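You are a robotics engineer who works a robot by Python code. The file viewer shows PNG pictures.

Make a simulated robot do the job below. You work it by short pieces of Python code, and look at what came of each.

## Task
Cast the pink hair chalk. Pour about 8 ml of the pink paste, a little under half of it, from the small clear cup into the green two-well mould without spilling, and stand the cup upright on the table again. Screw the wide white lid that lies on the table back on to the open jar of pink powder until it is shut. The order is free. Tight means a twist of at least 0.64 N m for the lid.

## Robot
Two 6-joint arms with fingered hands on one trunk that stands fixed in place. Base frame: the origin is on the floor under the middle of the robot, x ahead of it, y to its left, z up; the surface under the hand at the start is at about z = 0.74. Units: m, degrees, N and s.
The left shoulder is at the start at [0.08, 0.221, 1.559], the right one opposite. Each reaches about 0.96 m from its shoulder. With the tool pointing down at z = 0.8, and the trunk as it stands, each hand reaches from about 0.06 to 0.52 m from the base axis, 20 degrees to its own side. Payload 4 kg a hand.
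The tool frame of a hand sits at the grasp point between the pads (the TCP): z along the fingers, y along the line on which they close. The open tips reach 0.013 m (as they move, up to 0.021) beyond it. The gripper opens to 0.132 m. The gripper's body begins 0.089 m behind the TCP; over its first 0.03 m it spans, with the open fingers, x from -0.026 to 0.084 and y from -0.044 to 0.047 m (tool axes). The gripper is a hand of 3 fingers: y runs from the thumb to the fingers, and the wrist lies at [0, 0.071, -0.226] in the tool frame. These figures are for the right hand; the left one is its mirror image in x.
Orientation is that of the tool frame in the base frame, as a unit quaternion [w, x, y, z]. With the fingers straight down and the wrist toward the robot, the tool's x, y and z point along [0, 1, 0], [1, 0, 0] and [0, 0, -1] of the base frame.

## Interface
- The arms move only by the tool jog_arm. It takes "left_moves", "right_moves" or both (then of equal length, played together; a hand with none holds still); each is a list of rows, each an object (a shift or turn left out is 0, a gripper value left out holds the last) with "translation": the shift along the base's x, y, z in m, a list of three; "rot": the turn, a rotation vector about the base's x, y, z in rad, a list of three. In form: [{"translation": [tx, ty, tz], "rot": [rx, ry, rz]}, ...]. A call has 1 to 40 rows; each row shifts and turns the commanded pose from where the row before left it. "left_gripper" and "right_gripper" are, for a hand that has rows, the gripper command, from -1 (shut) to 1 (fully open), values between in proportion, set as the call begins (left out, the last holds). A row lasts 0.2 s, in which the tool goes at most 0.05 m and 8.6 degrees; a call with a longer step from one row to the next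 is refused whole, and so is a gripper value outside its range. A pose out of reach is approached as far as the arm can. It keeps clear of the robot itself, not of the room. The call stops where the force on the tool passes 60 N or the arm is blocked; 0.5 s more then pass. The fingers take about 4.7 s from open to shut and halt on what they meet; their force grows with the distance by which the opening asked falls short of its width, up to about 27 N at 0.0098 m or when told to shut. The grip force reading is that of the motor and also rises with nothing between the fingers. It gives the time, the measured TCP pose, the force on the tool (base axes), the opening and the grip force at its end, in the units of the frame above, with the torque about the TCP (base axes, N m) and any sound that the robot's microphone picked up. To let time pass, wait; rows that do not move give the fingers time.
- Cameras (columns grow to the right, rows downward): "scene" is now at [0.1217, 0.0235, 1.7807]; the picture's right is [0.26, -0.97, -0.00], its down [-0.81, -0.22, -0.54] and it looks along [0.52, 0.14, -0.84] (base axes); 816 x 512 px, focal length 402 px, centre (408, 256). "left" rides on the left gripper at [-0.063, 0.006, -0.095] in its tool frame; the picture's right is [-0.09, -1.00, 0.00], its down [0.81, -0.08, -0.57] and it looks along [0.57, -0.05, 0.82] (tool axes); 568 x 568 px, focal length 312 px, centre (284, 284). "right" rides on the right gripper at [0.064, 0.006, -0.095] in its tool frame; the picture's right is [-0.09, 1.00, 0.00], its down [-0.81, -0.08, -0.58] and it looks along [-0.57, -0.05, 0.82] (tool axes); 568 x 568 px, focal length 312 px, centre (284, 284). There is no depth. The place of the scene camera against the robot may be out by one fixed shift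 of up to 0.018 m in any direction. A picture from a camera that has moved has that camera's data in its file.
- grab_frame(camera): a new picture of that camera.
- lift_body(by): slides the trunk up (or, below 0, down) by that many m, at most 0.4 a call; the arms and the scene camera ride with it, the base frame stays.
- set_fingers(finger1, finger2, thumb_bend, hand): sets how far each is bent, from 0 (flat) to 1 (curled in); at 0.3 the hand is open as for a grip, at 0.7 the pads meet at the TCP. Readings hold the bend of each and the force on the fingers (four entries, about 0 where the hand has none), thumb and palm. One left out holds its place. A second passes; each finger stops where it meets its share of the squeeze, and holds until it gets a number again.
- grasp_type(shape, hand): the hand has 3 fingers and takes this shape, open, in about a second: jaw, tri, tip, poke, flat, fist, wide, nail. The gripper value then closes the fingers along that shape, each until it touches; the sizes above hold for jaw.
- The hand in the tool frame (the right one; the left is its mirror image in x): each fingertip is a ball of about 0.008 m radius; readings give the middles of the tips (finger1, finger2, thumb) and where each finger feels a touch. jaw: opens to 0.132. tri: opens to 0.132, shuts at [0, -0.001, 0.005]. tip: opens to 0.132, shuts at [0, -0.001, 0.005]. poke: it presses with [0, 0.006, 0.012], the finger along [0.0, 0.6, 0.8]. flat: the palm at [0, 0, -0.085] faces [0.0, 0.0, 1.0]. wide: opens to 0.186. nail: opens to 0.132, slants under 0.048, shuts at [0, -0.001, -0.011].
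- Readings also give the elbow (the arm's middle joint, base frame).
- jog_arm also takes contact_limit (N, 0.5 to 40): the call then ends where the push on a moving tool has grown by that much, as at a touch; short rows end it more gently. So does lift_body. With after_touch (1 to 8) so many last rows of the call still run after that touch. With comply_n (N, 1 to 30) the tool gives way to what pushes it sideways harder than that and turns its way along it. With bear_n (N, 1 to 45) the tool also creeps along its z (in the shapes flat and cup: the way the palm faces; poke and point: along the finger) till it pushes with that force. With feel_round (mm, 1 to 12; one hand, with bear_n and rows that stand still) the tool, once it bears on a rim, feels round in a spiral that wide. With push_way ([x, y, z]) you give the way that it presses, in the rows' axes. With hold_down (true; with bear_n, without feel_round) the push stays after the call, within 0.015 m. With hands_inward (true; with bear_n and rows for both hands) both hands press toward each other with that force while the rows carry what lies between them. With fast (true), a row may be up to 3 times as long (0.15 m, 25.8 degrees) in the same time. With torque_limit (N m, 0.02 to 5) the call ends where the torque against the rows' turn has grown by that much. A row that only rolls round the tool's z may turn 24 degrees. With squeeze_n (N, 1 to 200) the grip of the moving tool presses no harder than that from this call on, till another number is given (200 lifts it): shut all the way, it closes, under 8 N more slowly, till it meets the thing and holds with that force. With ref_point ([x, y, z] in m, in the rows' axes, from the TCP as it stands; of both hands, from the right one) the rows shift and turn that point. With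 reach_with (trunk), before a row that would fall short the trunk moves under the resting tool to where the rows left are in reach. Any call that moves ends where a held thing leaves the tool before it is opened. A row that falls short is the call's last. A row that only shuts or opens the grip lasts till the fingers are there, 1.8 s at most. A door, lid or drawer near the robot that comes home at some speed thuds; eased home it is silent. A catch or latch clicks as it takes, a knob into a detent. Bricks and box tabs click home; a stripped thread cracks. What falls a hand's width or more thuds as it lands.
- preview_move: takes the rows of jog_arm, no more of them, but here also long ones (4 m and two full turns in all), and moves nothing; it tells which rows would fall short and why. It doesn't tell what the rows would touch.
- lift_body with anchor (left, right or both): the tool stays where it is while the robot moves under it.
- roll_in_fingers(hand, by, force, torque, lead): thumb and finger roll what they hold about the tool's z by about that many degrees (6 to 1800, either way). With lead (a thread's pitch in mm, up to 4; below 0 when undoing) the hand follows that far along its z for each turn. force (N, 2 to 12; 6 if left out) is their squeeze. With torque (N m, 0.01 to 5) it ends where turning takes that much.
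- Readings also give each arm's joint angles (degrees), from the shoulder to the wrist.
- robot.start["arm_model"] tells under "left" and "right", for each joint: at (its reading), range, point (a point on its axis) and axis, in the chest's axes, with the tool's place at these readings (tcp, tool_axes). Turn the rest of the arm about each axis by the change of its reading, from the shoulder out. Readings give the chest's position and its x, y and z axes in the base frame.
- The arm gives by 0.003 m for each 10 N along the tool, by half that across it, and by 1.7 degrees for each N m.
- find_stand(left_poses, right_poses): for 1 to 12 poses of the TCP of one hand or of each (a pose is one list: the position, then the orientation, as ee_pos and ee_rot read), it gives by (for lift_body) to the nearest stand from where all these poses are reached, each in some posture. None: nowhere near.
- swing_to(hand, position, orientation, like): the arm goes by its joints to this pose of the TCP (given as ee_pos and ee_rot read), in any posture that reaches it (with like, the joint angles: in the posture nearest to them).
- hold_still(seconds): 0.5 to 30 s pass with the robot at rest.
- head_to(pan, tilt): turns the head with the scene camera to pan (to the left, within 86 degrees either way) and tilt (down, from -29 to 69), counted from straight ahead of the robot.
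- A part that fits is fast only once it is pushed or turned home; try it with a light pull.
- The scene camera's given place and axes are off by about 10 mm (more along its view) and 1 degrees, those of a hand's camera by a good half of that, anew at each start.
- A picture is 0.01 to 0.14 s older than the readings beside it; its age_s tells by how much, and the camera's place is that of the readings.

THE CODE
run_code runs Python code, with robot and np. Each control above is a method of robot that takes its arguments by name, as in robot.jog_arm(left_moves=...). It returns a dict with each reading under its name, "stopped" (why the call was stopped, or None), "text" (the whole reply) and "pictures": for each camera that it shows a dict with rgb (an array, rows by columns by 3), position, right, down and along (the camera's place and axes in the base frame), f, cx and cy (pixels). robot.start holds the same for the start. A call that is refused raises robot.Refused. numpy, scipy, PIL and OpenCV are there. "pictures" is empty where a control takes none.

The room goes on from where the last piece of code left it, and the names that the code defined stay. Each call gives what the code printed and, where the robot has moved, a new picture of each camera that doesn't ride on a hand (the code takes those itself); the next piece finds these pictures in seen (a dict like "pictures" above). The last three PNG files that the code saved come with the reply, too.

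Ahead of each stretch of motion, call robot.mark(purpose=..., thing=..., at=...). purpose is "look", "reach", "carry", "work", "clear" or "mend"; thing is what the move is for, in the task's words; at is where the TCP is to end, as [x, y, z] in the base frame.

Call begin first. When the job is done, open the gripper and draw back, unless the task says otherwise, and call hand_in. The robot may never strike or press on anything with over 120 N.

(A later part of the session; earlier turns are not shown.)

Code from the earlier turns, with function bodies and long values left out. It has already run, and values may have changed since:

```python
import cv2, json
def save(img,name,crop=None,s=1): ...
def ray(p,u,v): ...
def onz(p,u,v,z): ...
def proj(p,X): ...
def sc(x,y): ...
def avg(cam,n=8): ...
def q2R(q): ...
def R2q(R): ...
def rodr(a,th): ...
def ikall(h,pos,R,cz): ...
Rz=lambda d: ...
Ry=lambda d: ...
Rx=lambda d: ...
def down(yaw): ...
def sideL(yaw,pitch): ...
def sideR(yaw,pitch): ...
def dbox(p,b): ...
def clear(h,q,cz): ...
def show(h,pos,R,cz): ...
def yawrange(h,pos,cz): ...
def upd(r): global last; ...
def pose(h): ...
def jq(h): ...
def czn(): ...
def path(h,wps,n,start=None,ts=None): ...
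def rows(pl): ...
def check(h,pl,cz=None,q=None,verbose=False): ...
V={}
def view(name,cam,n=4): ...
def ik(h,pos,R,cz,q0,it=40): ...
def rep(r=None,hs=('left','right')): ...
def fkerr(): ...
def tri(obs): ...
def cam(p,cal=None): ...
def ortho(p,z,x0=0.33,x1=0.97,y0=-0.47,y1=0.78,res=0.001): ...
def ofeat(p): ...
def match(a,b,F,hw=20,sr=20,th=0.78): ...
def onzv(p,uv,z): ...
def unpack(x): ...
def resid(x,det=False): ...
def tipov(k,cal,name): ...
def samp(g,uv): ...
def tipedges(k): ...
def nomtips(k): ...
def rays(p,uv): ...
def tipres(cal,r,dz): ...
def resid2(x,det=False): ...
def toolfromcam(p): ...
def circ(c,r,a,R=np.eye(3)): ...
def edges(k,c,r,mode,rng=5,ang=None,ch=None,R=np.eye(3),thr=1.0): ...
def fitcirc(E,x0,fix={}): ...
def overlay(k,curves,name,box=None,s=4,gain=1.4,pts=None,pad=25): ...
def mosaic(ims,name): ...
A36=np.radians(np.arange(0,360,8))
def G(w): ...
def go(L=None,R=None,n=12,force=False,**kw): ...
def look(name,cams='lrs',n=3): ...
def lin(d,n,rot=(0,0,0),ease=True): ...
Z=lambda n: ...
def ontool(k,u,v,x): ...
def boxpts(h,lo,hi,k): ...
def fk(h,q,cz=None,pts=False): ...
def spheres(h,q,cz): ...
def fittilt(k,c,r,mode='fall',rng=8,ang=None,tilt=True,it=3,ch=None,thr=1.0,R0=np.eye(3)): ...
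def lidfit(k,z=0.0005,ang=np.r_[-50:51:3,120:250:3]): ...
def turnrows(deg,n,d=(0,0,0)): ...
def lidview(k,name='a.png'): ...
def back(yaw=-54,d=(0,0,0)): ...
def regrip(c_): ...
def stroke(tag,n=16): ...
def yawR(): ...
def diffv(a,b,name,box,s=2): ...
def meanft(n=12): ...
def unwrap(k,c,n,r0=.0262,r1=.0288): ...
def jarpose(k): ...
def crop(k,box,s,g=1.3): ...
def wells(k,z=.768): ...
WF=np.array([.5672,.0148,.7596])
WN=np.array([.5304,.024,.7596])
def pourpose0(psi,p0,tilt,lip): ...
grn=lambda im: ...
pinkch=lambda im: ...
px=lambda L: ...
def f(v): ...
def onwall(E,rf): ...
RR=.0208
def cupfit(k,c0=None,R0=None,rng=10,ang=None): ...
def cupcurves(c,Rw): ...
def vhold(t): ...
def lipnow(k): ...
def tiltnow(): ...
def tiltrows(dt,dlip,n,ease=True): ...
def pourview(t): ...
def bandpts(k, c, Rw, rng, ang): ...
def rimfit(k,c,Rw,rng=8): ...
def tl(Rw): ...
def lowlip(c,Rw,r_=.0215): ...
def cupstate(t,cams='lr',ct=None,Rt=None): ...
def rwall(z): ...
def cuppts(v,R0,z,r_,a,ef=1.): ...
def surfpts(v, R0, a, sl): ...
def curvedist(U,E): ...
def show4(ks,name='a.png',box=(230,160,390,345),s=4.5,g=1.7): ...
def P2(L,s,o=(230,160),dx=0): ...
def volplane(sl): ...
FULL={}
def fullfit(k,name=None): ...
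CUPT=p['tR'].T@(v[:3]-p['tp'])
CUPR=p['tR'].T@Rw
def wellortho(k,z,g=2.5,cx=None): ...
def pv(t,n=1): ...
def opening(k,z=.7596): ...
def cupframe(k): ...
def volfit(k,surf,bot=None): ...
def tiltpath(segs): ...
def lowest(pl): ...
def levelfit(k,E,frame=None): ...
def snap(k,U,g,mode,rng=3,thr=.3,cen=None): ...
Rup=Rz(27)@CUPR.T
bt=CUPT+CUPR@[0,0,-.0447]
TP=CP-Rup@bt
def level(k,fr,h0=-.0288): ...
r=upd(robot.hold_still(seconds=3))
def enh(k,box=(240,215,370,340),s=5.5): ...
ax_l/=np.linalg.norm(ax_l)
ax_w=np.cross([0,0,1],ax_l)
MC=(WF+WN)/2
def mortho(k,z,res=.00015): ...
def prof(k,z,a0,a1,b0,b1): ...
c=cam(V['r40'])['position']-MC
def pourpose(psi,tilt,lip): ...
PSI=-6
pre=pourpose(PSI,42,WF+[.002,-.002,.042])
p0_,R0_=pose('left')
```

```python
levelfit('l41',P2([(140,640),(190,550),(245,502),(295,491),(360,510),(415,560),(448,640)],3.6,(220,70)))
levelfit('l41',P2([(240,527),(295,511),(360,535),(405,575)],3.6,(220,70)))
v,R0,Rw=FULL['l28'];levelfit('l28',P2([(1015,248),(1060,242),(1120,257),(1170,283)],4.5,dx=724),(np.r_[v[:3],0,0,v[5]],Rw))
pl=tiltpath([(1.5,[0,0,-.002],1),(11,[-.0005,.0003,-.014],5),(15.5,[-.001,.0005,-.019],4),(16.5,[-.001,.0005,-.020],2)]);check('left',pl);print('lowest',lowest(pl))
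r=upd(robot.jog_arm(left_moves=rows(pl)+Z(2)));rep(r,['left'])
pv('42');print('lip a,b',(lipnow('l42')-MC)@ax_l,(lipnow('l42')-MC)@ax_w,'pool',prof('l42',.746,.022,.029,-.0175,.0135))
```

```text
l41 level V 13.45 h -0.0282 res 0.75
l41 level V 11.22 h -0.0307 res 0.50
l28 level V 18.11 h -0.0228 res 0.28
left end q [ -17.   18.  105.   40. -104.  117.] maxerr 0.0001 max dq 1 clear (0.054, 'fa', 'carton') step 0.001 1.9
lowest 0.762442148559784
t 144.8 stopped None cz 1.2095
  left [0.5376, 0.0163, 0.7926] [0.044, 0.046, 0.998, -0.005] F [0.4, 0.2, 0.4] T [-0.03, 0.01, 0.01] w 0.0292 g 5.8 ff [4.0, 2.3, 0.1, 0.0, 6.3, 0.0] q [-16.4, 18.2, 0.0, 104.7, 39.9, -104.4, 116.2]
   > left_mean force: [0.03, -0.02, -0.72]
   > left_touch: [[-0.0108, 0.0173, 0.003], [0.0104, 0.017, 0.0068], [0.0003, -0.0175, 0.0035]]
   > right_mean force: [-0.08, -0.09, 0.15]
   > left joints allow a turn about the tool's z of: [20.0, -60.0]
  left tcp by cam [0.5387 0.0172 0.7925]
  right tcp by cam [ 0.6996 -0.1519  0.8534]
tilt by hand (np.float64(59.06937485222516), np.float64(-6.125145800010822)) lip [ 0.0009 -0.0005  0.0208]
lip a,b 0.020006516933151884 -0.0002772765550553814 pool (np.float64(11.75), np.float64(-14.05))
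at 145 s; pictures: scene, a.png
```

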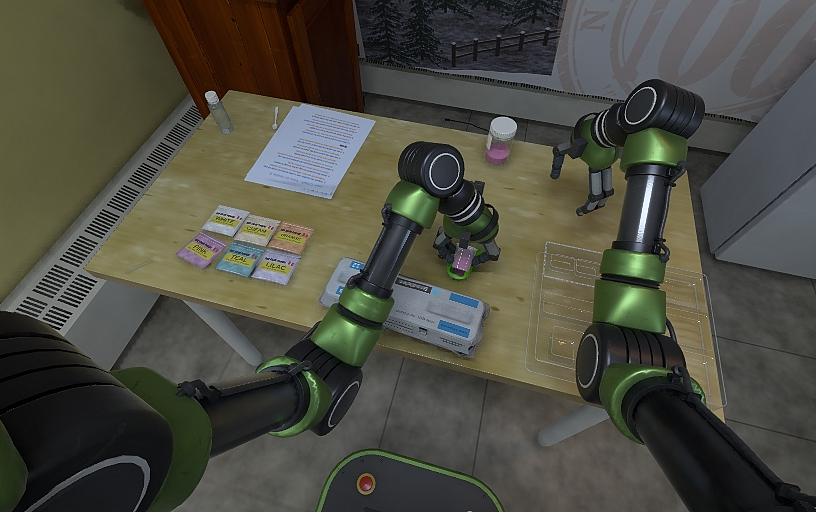

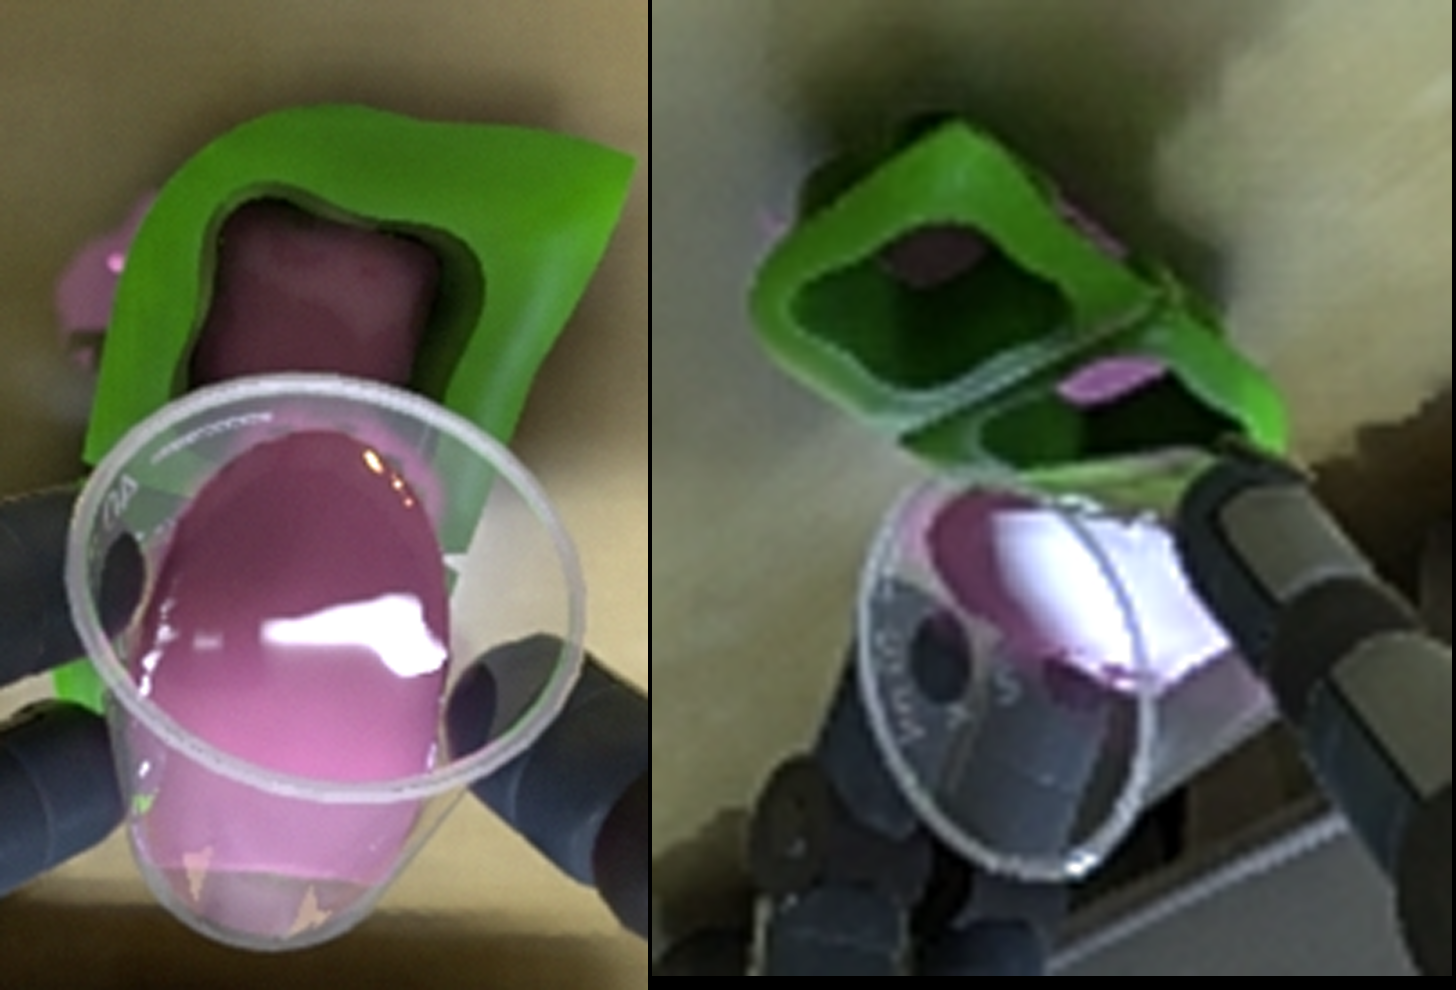

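```python
pl=tiltpath([(1.2,[-.001,-.001,-.001],2),(4.1,[-.0015,-.001,-.003],9)]);check('left',pl);print('lowest',lowest(pl))
r=upd(robot.jog_arm(left_moves=rows(pl)+Z(6)));rep(r,['left'])
pv('43')
```

```text
left end q [ -16.   20.  102.   41. -107.  118.] maxerr 0.0000 max dq 0 clear (0.051, 'fa', 'carton') step 0.001 0.6
lowest 0.7619133149099943
t 148.7 stopped None cz 1.2095
  left [0.5362, 0.0143, 0.7919] [0.012, 0.043, 0.999, -0.006] F [0.5, 0.7, 0.0] T [0.01, -0.04, -0.03] w 0.0292 g 6.2 ff [4.1, 2.2, 0.0, 0.1, 6.2, 0.0] q [-16.3, 19.9, 0.0, 102.0, 41.3, -106.1, 118.2]
   > left_mean force: [-0.06, 0.23, -0.09]
   > left_touch: [[-0.0107, 0.0174, 0.0038], [0.011, 0.0182, 0.0059], [-0.0006, -0.017, 0.003]]
   > right_mean force: [0.17, -0.09, 0.02]
   > left joints allow a turn about the tool's z of: [10.0, -60.0]
  left tcp by cam [0.5365 0.015  0.7924]
  right tcp by cam [ 0.6997 -0.1519  0.8534]
tilt by hand (np.float64(62.72626134951402), np.float64(-5.612959208518475)) lip [-0.0021 -0.0027  0.0188]
at 149 s; pictures: scene, a.png
```

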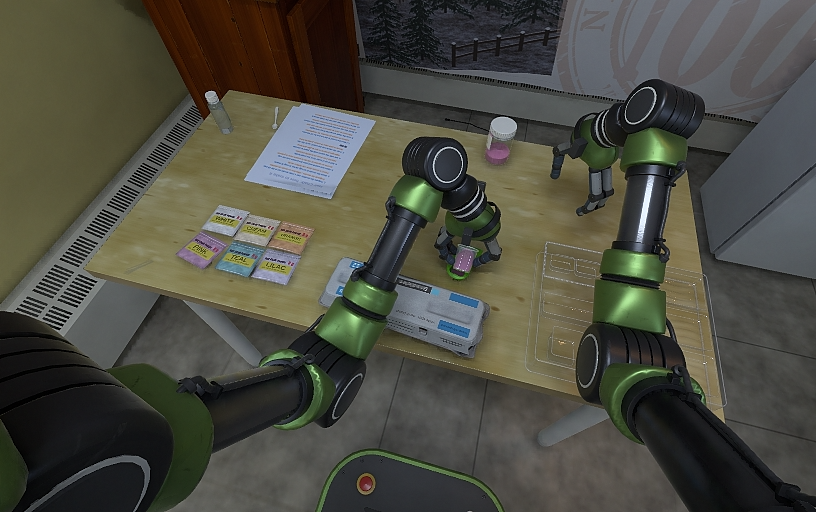

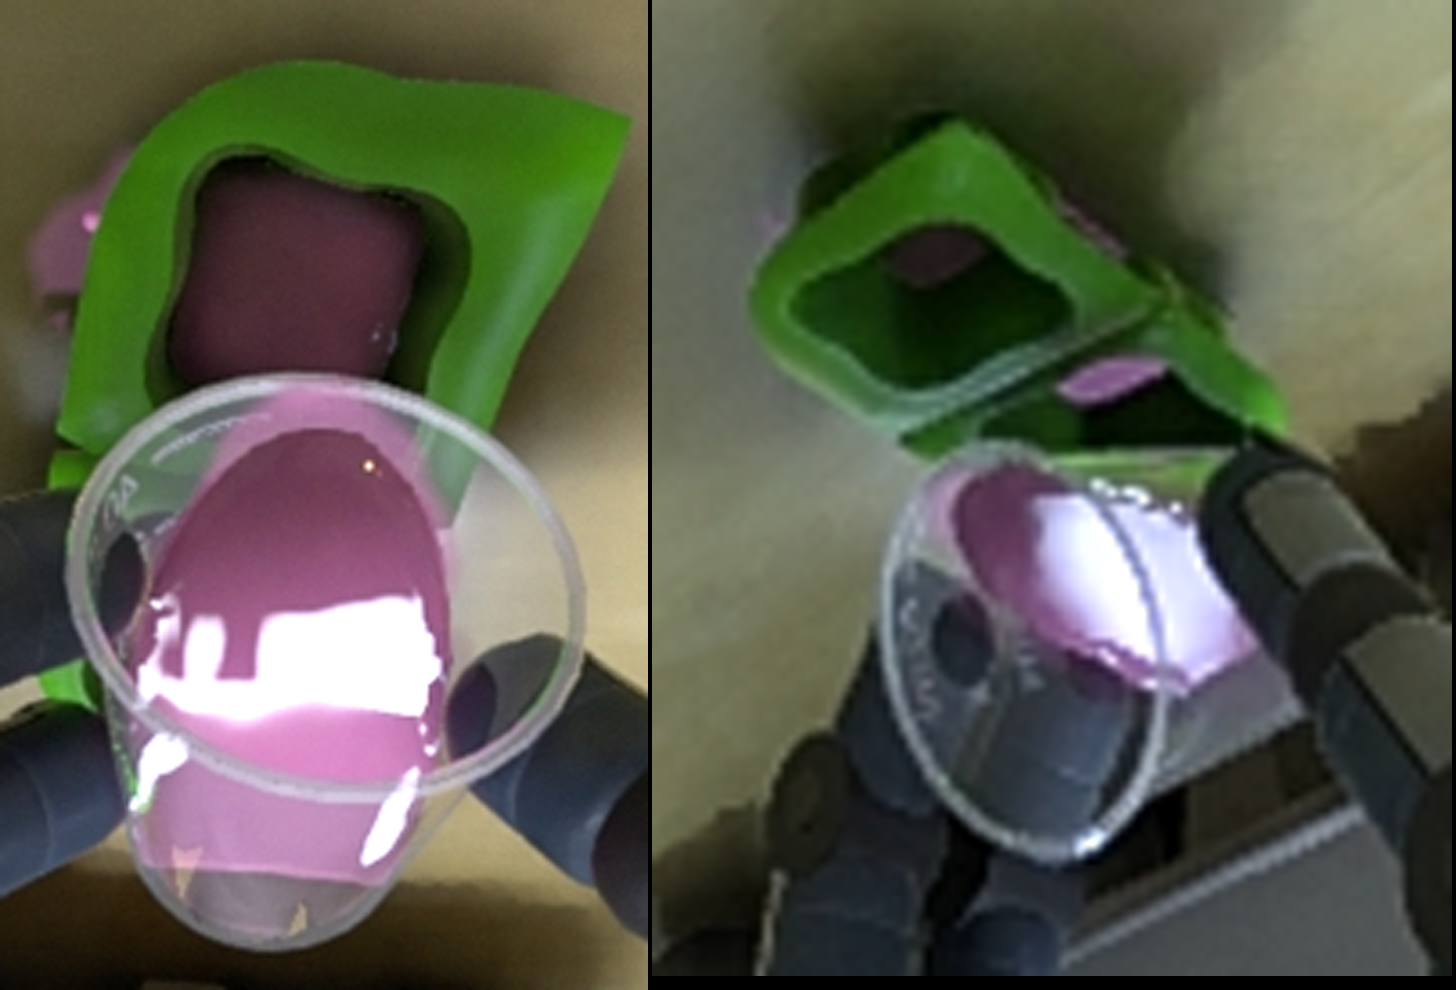

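```python
e=prof('l43',.746,.020,.028,-.0185,.0135);b=(lipnow('l43')-MC)@ax_w;db=float(np.clip(np.mean(e)/1000-b,-.0015,.0015));print(e,b,db)
pl=tiltpath([(1.0,db*ax_w+[.0008,0,0],3)])
r=upd(robot.jog_arm(left_moves=rows(pl)+Z(6)));rep(r,['left'])
pv('44')
```

```text
(np.float64(11.45), np.float64(-14.35)) -0.003110413363379128 0.0015
t 150.6 stopped None cz 1.2095
  left [0.5386, 0.018, 0.7923] [0.001, 0.046, 0.999, -0.004] F [0.4, -0.8, -0.9] T [0.0, 0.02, 0.0] w 0.0292 g 5.8 ff [4.1, 2.2, 0.0, 0.1, 6.2, 0.0] q [-15.8, 20.8, 0.0, 100.8, 41.8, -106.9, 118.5]
   > left_mean force: [-0.11, 0.18, -0.03]
   > left_touch: [[-0.011, 0.0174, 0.0025], [0.0105, 0.017, 0.0049], [-0.0007, -0.017, 0.0023]]
   > right_mean force: [0.12, -0.14, -0.44]
   > left joints allow a turn about the tool's z of: [10.0, -60.0]
  left tcp by cam [0.5392 0.0177 0.7916]
  right tcp by cam [ 0.6997 -0.1519  0.8534]
tilt by hand (np.float64(63.99623511451316), np.float64(-6.041031941126611)) lip [0.0003 0.0001 0.0174]
at 151 s; pictures: scene, a.png
```

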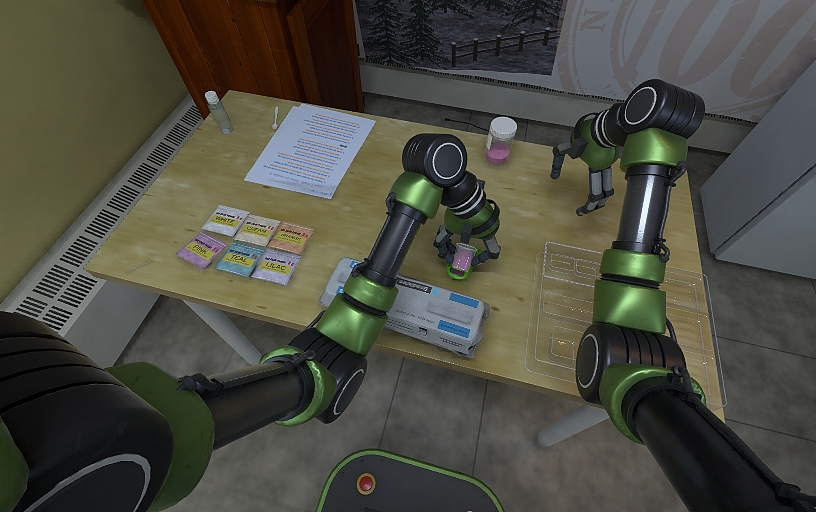

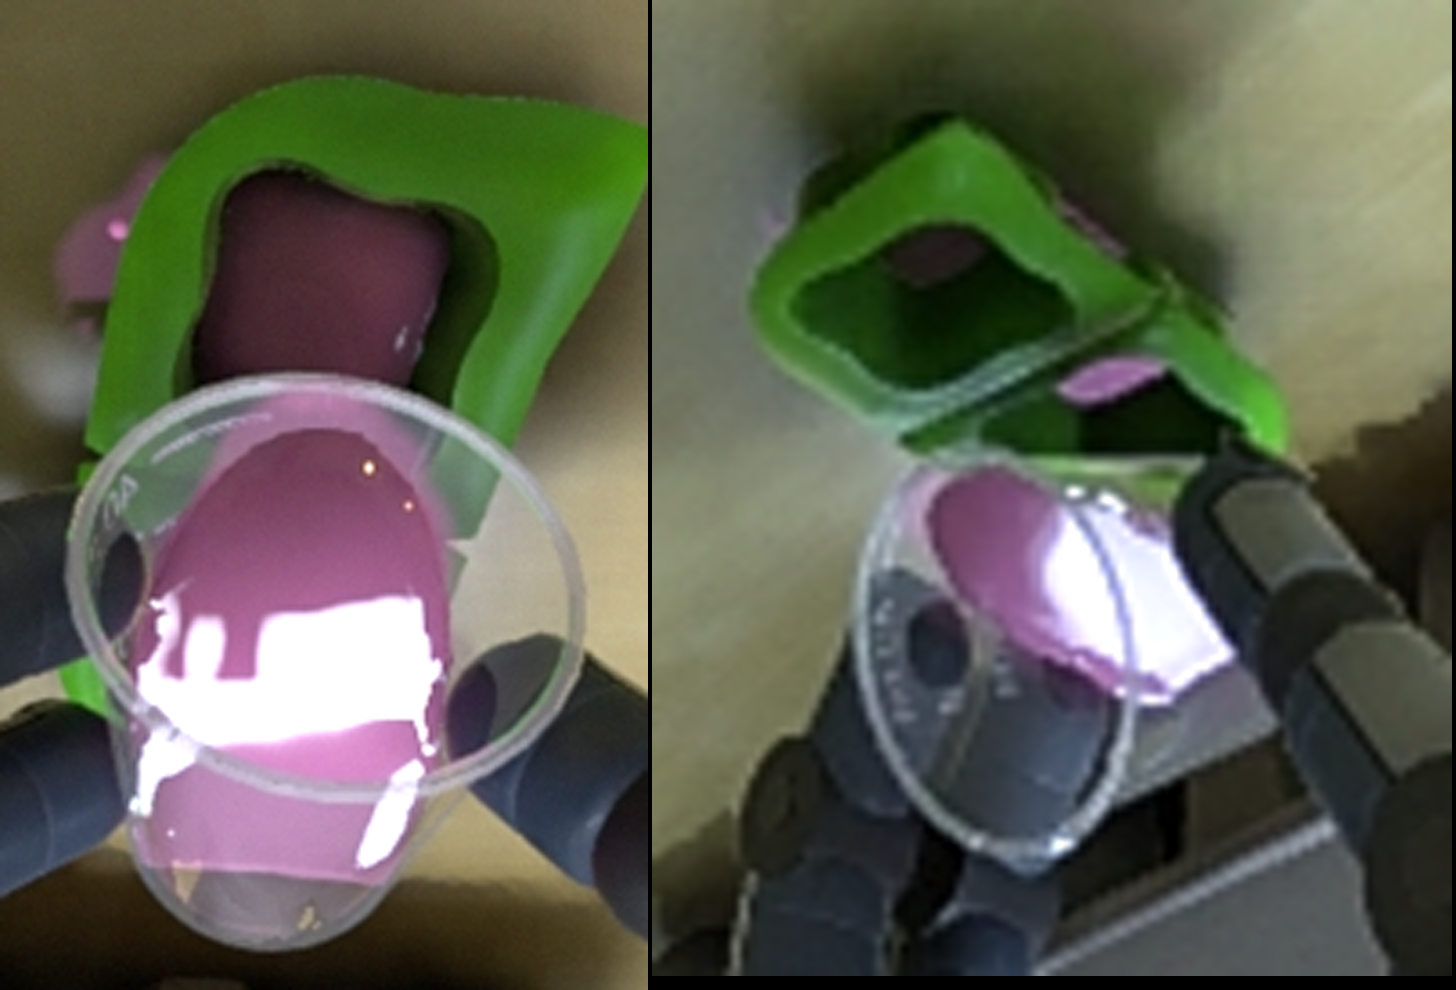

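```python
def frontv(rgb):
    a=rgb[183:187,303:315].astype(float).mean((0,1));b=rgb[196:204,300:316].astype(float).mean((0,1));return a[1]/b[1]
print({k:round(frontv(V[k]['rgb']),2) for k in('l32','l33','l34','l36','l42','l43','l44')})
base=frontv(V['l44']['rgb']);thr=(base+max(frontv(V[k]['rgb']) for k in('l33','l36')))/2;print(base,thr)
assert base-thr>.15
flow=False
for i in range(6):
    r=upd(robot.jog_arm(left_moves=rows(tiltpath([(.45,-.0004*ax_w*(i<2),1)]))+Z(2)))
    im=robot.grab_frame(camera='left')['pictures']['left']['rgb'];f_=frontv(im)
    if f_<thr:
        tt=tiltnow()[0];t_=r['t'];r=upd(robot.jog_arm(left_moves=rows(tiltpath([(63.1-tt,[0,0,.0008],1)]))+Z(6)));flow=True;print('flow at',t_,tt,f_);break
    print(r['t'],tiltnow()[0],f_)
rep(r,['left']);save(np.clip(im[70:345,220:400]*1.8,0,255),'b.png',None,3.6)
pv('45')
```

```text
{'l32': np.float64(1.78), 'l33': np.float64(1.12), 'l34': np.float64(1.14), 'l36': np.float64(1.2), 'l42': np.float64(1.83), 'l43': np.float64(1.99), 'l44': np.float64(1.87)}
1.8726493864807958 1.534754644931219
151.5 64.44824269330564 1.778149153958638
152.1 64.80454705689239 1.6988337818787647
flow at 152.8 65.26880338116827 1.0167524073341248
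t 154.7 stopped None cz 1.2095
  left [0.5385, 0.0165, 0.7935] [0.008, 0.044, 0.999, -0.004] F [-0.1, 0.6, 0.5] T [0.0, 0.03, -0.01] w 0.0292 g 6.0 ff [4.2, 2.2, 0.0, 0.1, 6.3, 0.1] q [-16.1, 20.4, 0.0, 101.6, 41.4, -106.6, 118.4]
   > left_mean force: [-0.17, -0.08, -0.24]
   > left_touch: [[-0.0113, 0.0183, 0.0035], [0.0111, 0.0175, 0.0066], [0.0005, -0.0167, 0.0028]]
   > right_mean force: [0.25, 0.14, -0.13]
   > left joints allow a turn about the tool's z of: [10.0, -60.0]
  left tcp by cam [0.539  0.0154 0.7927]
  right tcp by cam [ 0.6997 -0.1519  0.8534]
tilt by hand (np.float64(63.19631934633883), np.float64(-5.83164570838333)) lip [ 0.0003 -0.0022  0.0189]
at 155 s; pictures: scene, b.png, a.png
```

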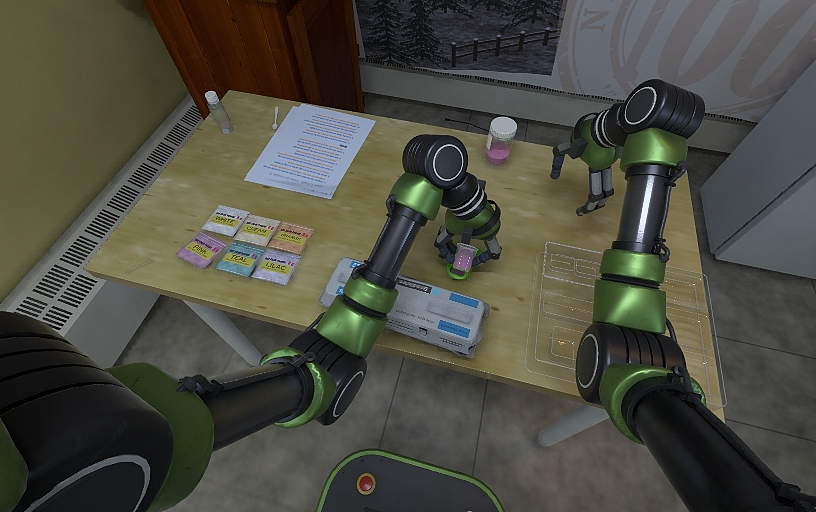

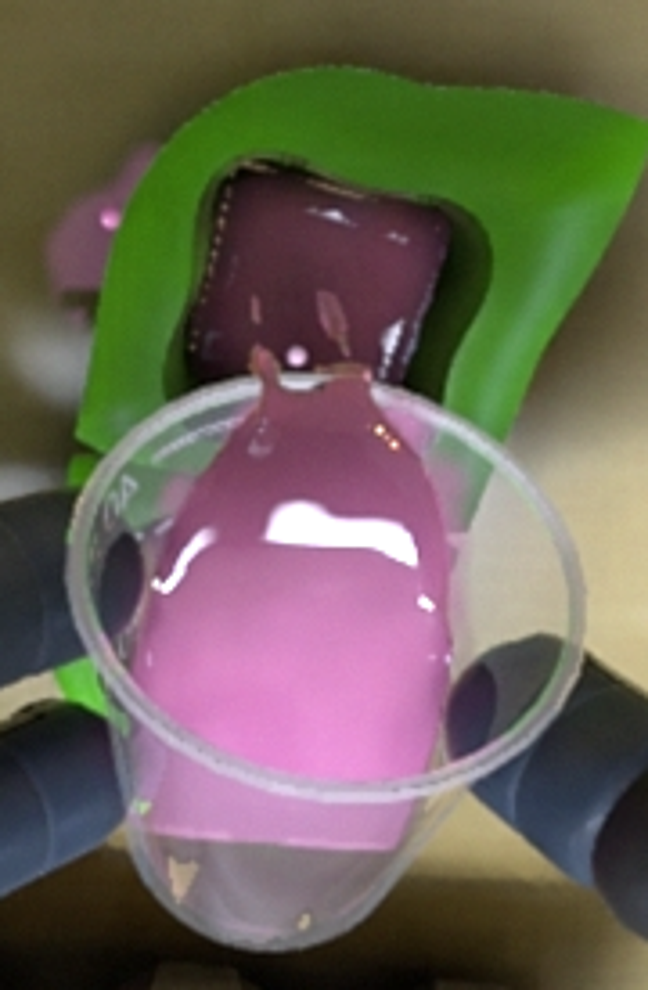

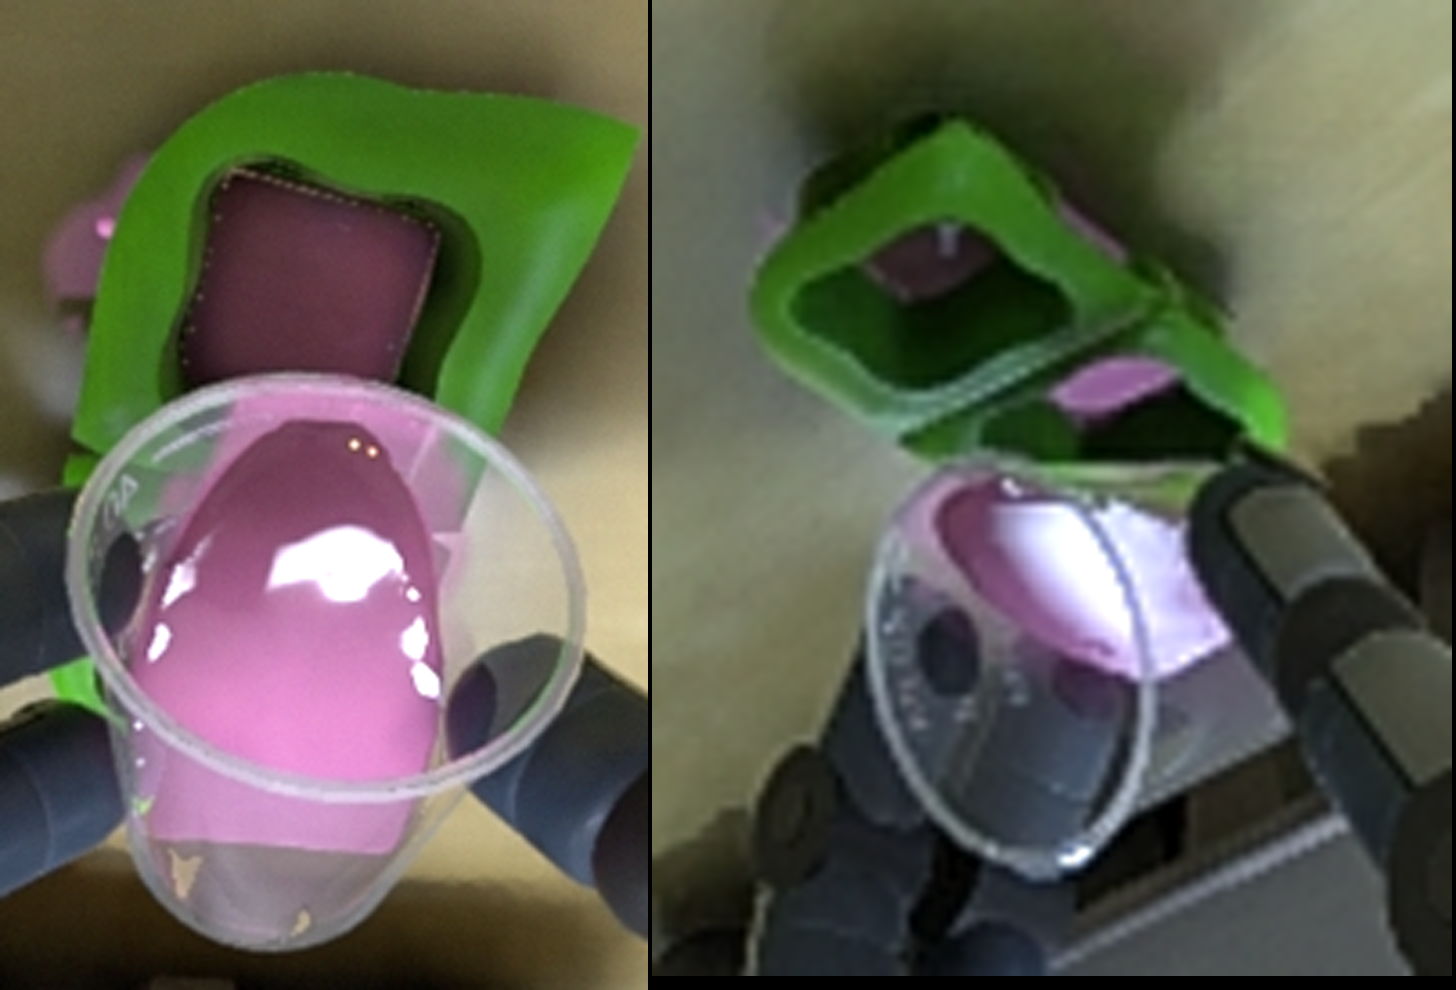

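```python
print(pose('left'), tiltnow())
pl=tiltpath([(-2,[0,0,.004],1),(-20,[-.002,0,.023],5),(-42,[-.002,0,.040],6),(-47,[-.002,0,.044],2)])
print(lowest(pl)); print(check('left',pl)); print(pl[-1]); print(TP,bt)
```

```text
(array([0.5385, 0.0165, 0.7935]), array([[-0.996 ,  0.088 ,  0.0156],
       [ 0.0878,  0.9961, -0.0087],
       [-0.0163, -0.0073, -0.9998]])) (np.float64(63.19631934633883), np.float64(-5.83164570838333))
0.7638547538289794
left end q [-21.  -6. 125.  31. -67.  90.] maxerr 0.0002 max dq 4 clear (0.041, 'palm', 'carton') step 0.003 3.7
[-21.4519  -6.2691 125.0907  30.8613 -66.8829  89.5473]
(array([0.5352, 0.0166, 0.812 ]), array([[-0.6679,  0.0985,  0.7377],
       [ 0.0534,  0.995 , -0.0846],
       [-0.7423, -0.0171, -0.6699]]))
[0.9084 0.2941 0.7661] [0.0212 0.0004 0.0148]
at 155 s; pictures: none, as the robot has not moved
```

```python
robot.mark(purpose='carry',thing='small clear cup',at=[float(x) for x in TP])
r=upd(robot.jog_arm(left_moves=rows(pl)));rep(r,['left'])
look('49','lr',n=3); pv('49'); print(tiltnow())
```

```text
t 158.0 stopped None cz 1.2095
  left [0.5334, 0.0164, 0.8113] [0.404, 0.041, 0.914, -0.026] F [0.3, 0.4, 0.1] T [0.02, 0.0, -0.03] w 0.0292 g 5.4 ff [3.9, 2.2, 0.0, 0.0, 6.2, 0.0] q [-21.4, -6.3, 0.0, 124.8, 31.0, -66.6, 89.3]
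   > left_touch: [[-0.0116, 0.0176, 0.0032], [0.0107, 0.0169, 0.0066], [0.0005, -0.0172, 0.0037]]
   > left joints allow a turn about the tool's z of: [80.0, -50.0]
  left tcp by cam [0.5354 0.0161 0.8101]
  right tcp by cam [ 0.6996 -0.1517  0.8535]
  left tcp by cam [0.5354 0.0161 0.8101]
  right tcp by cam [ 0.6996 -0.1517  0.8535]
tilt by hand (np.float64(16.401917943662628), np.float64(-5.847516885092355)) lip [-0.002  -0.0017  0.0617]
(np.float64(16.401917943662628), np.float64(-5.847516885092355))
at 158 s; pictures: scene, a.png
```

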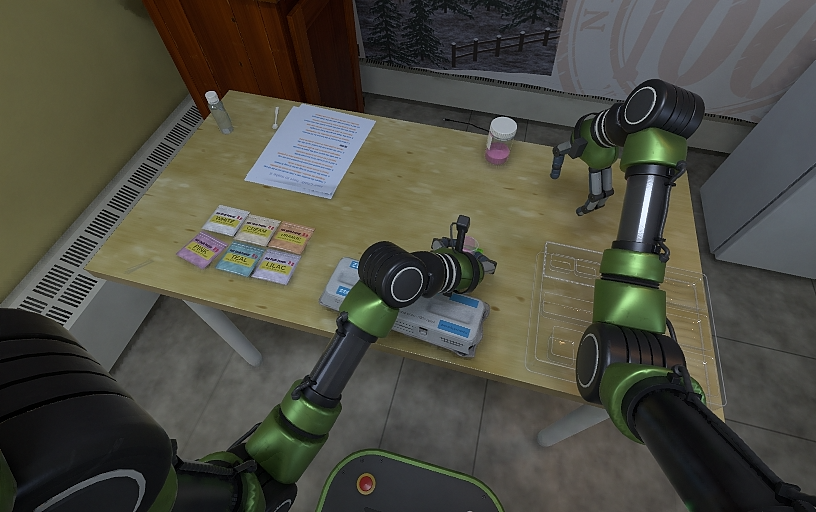

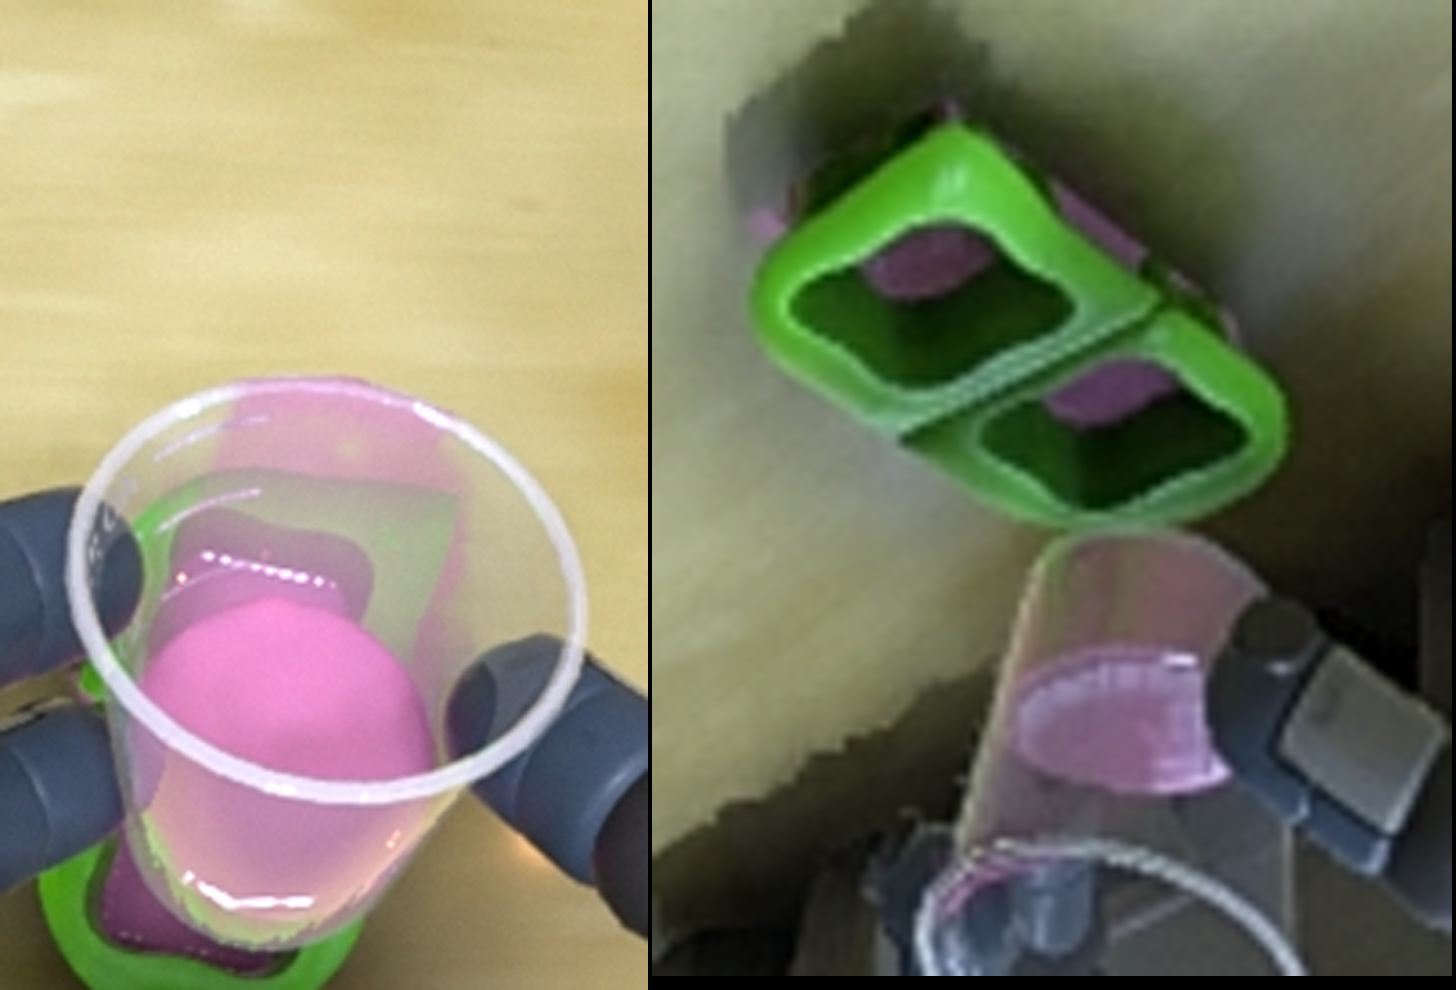

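```python
look('49b','lr',n=8)
im=level('l49b',cupframe('l49b'),-.029)
```

```text
left tcp by cam [0.5354 0.0161 0.8101]
  right tcp by cam [ 0.6996 -0.1517  0.8535]
l49b blue level -27.53 V 13.54 res 2.45 12
l49b red level -27.53 V 13.53 res 2.53 14
l49b pink level -31.02 V 10.41 res 1.24 20
at 158 s; pictures: none, as the robot has not moved
```

```python
from scipy.optimize import brentq
v,R0=cupframe('l49b');n=R0[2];s=[-n[0]/n[2],-n[1]/n[2]]
hs=[brentq(lambda h:volplane([h,*s])-Vv,-.04,-.02) for Vv in (10.4,12.4,14.3)]
print(hs,s)
a=overlay('l49b',[cuppts(v,R0,0,RR,A36)]+[surfpts(v,R0,A36,[h,*s]) for h in hs],None,box=(230,160,390,345),s=6,gain=1.4)
save(a,'a.png')
b=overlay('r49b',[cuppts(v,R0,0,RR,A36)]+[surfpts(v,R0,A36,[h,*s]) for h in hs],'b.png',s=7,gain=1.8)
```

```text
[-0.03102504004276946, -0.02877978516062142, -0.02669824810053215] [np.float64(0.29247175033092837), np.float64(0.0022113236306671277)]
at 158 s; pictures: a.png, b.png
```

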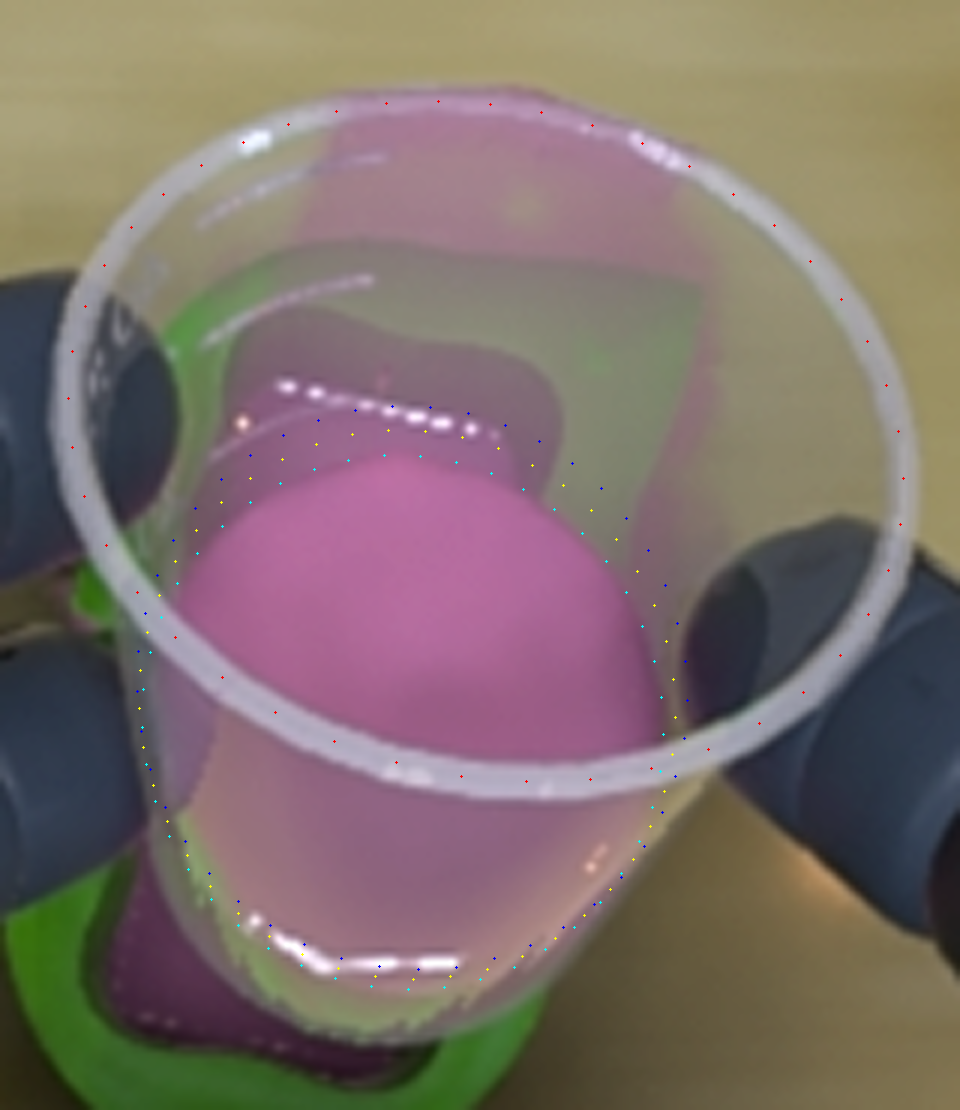

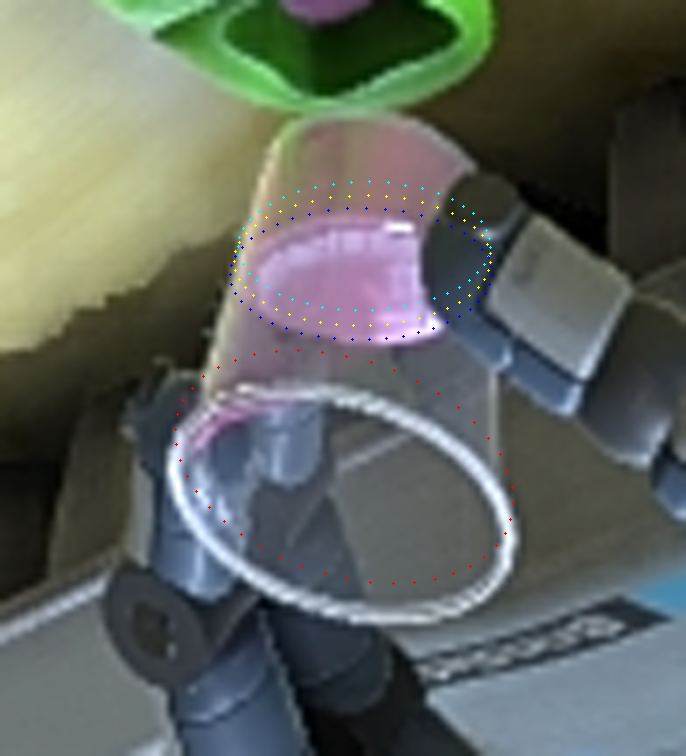

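```python
r=go(L=[((0.56,0.03,0.84),sideL(-4,39)),((0.67,0.10,0.856),sideL(3,33)),((0.80,0.215,0.85),sideL(16,28)),(TP+[-.008,-.004,.036],Rup),(TP+[0,0,.012],Rup)],n=28)
look('50a','l',n=3)
k='l50a';print('base',V[k]['tp']+V[k]['tR']@bt, tiltnow())
save(V[k]['rgb'],'a.png',s=1.6)
```

```text
left end q [  4.  42.  42.  56. -23.  47.] maxerr 0.0002 max dq 6 clear (0.033, 'fa', 'carton') step 0.025 2.0
t 165.4 stopped None cz 1.2103
  left [0.911, 0.2919, 0.7763] [0.519, -0.202, 0.822, 0.116] F [0.0, -0.5, -0.7] T [-0.02, -0.01, -0.01] w 0.0292 g 6.5 ff [4.1, 2.4, 0.0, 0.1, 6.2, 0.1] q [4.1, 42.2, 0.0, 40.4, 58.8, -22.7, 44.5]
   > left_touch: [[-0.0115, 0.0182, 0.0031], [0.0115, 0.017, 0.0059], [-0.0005, -0.0171, 0.0028]]
   > left joints allow a turn about the tool's z of: [80.0, -10.0]
  left tcp by cam [0.9095 0.293  0.776 ]
base [0.9132 0.2948 0.7504] (np.float64(0.24347872693957132), np.float64(151.9458988361473))
at 165 s; pictures: scene, a.png
```

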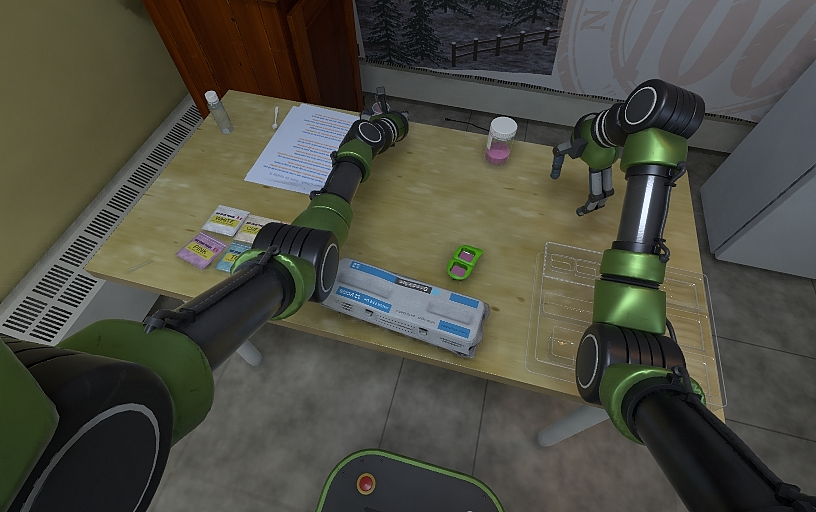

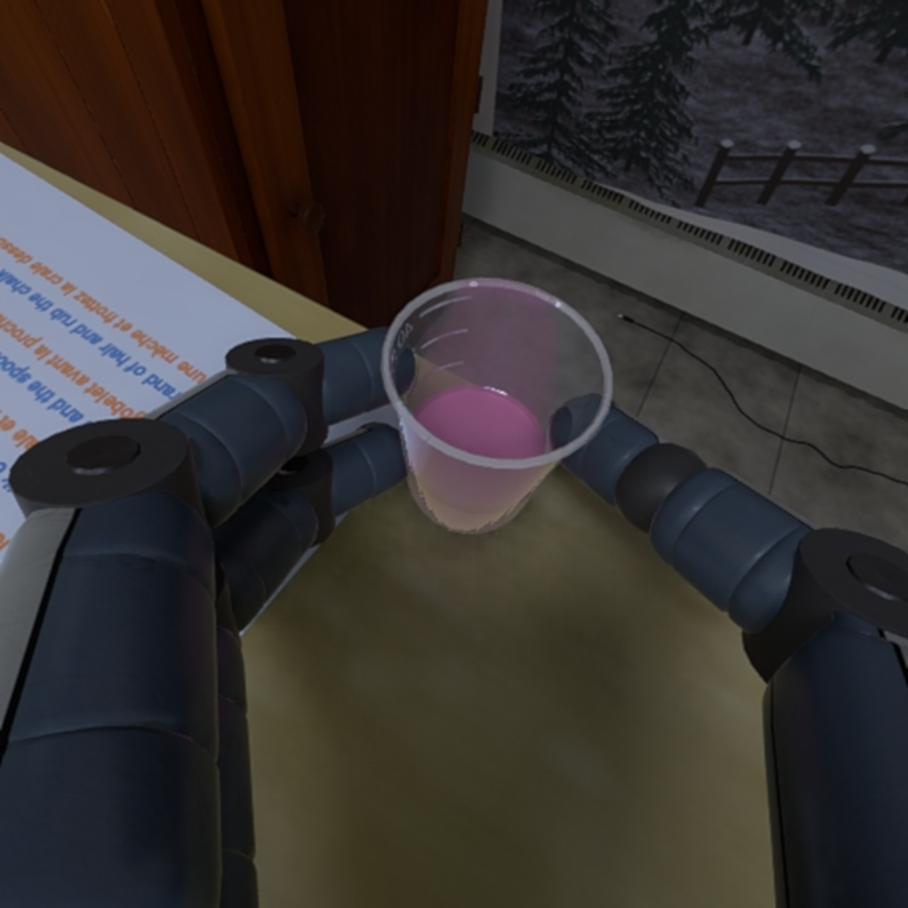

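```python
r=upd(robot.jog_arm(left_moves=[dict(translation=[-.0005,0,-.004]),dict(translation=[-.0005,0,-.003]),dict(translation=[0,0,-.002]),dict(translation=[0,0,-.001]),dict(translation=[0,0,-.0006])],contact_limit=1.5));rep(r,['left'])
look('50','l',n=8)
k='l50';print('base',V[k]['tp']+V[k]['tR']@bt, tiltnow())
a=level('l50',cupframe('l50'),-.029);save(a,'a.png')
save(V[k]['rgb'],'b.png',s=1.6)
print([x for x in V if x.startswith('l4')])
```

```text
t 166.8 stopped None cz 1.2103
  left [0.9097, 0.2939, 0.7667] [0.519, -0.202, 0.822, 0.116] F [0.6, -0.6, -0.9] T [0.0, 0.02, -0.01] w 0.0292 g 6.1 ff [4.0, 2.2, 0.1, 0.0, 6.2, 0.0] q [4.2, 42.5, 0.0, 38.2, 62.8, -21.9, 40.1]
   > left_touch: [[-0.0109, 0.0185, 0.003], [0.0106, 0.0165, 0.0057], [0.0, -0.0161, 0.0037]]
   > left joints allow a turn about the tool's z of: [80.0, -10.0]
  left tcp by cam [0.9093 0.2938 0.7675]
base [0.913  0.2957 0.742 ] (np.float64(0.24347872693957132), np.float64(151.9458988361473))
l50 blue level -29.04 V 12.10 res 0.51 40
l50 red level -29.05 V 12.10 res 0.34 40
l50 pink level -29.17 V 11.98 res 0.29 40
['l4', 'l40', 'l41', 'l42', 'l43', 'l44', 'l45', 'l49', 'l49b']
at 167 s; pictures: scene, a.png, b.png
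```

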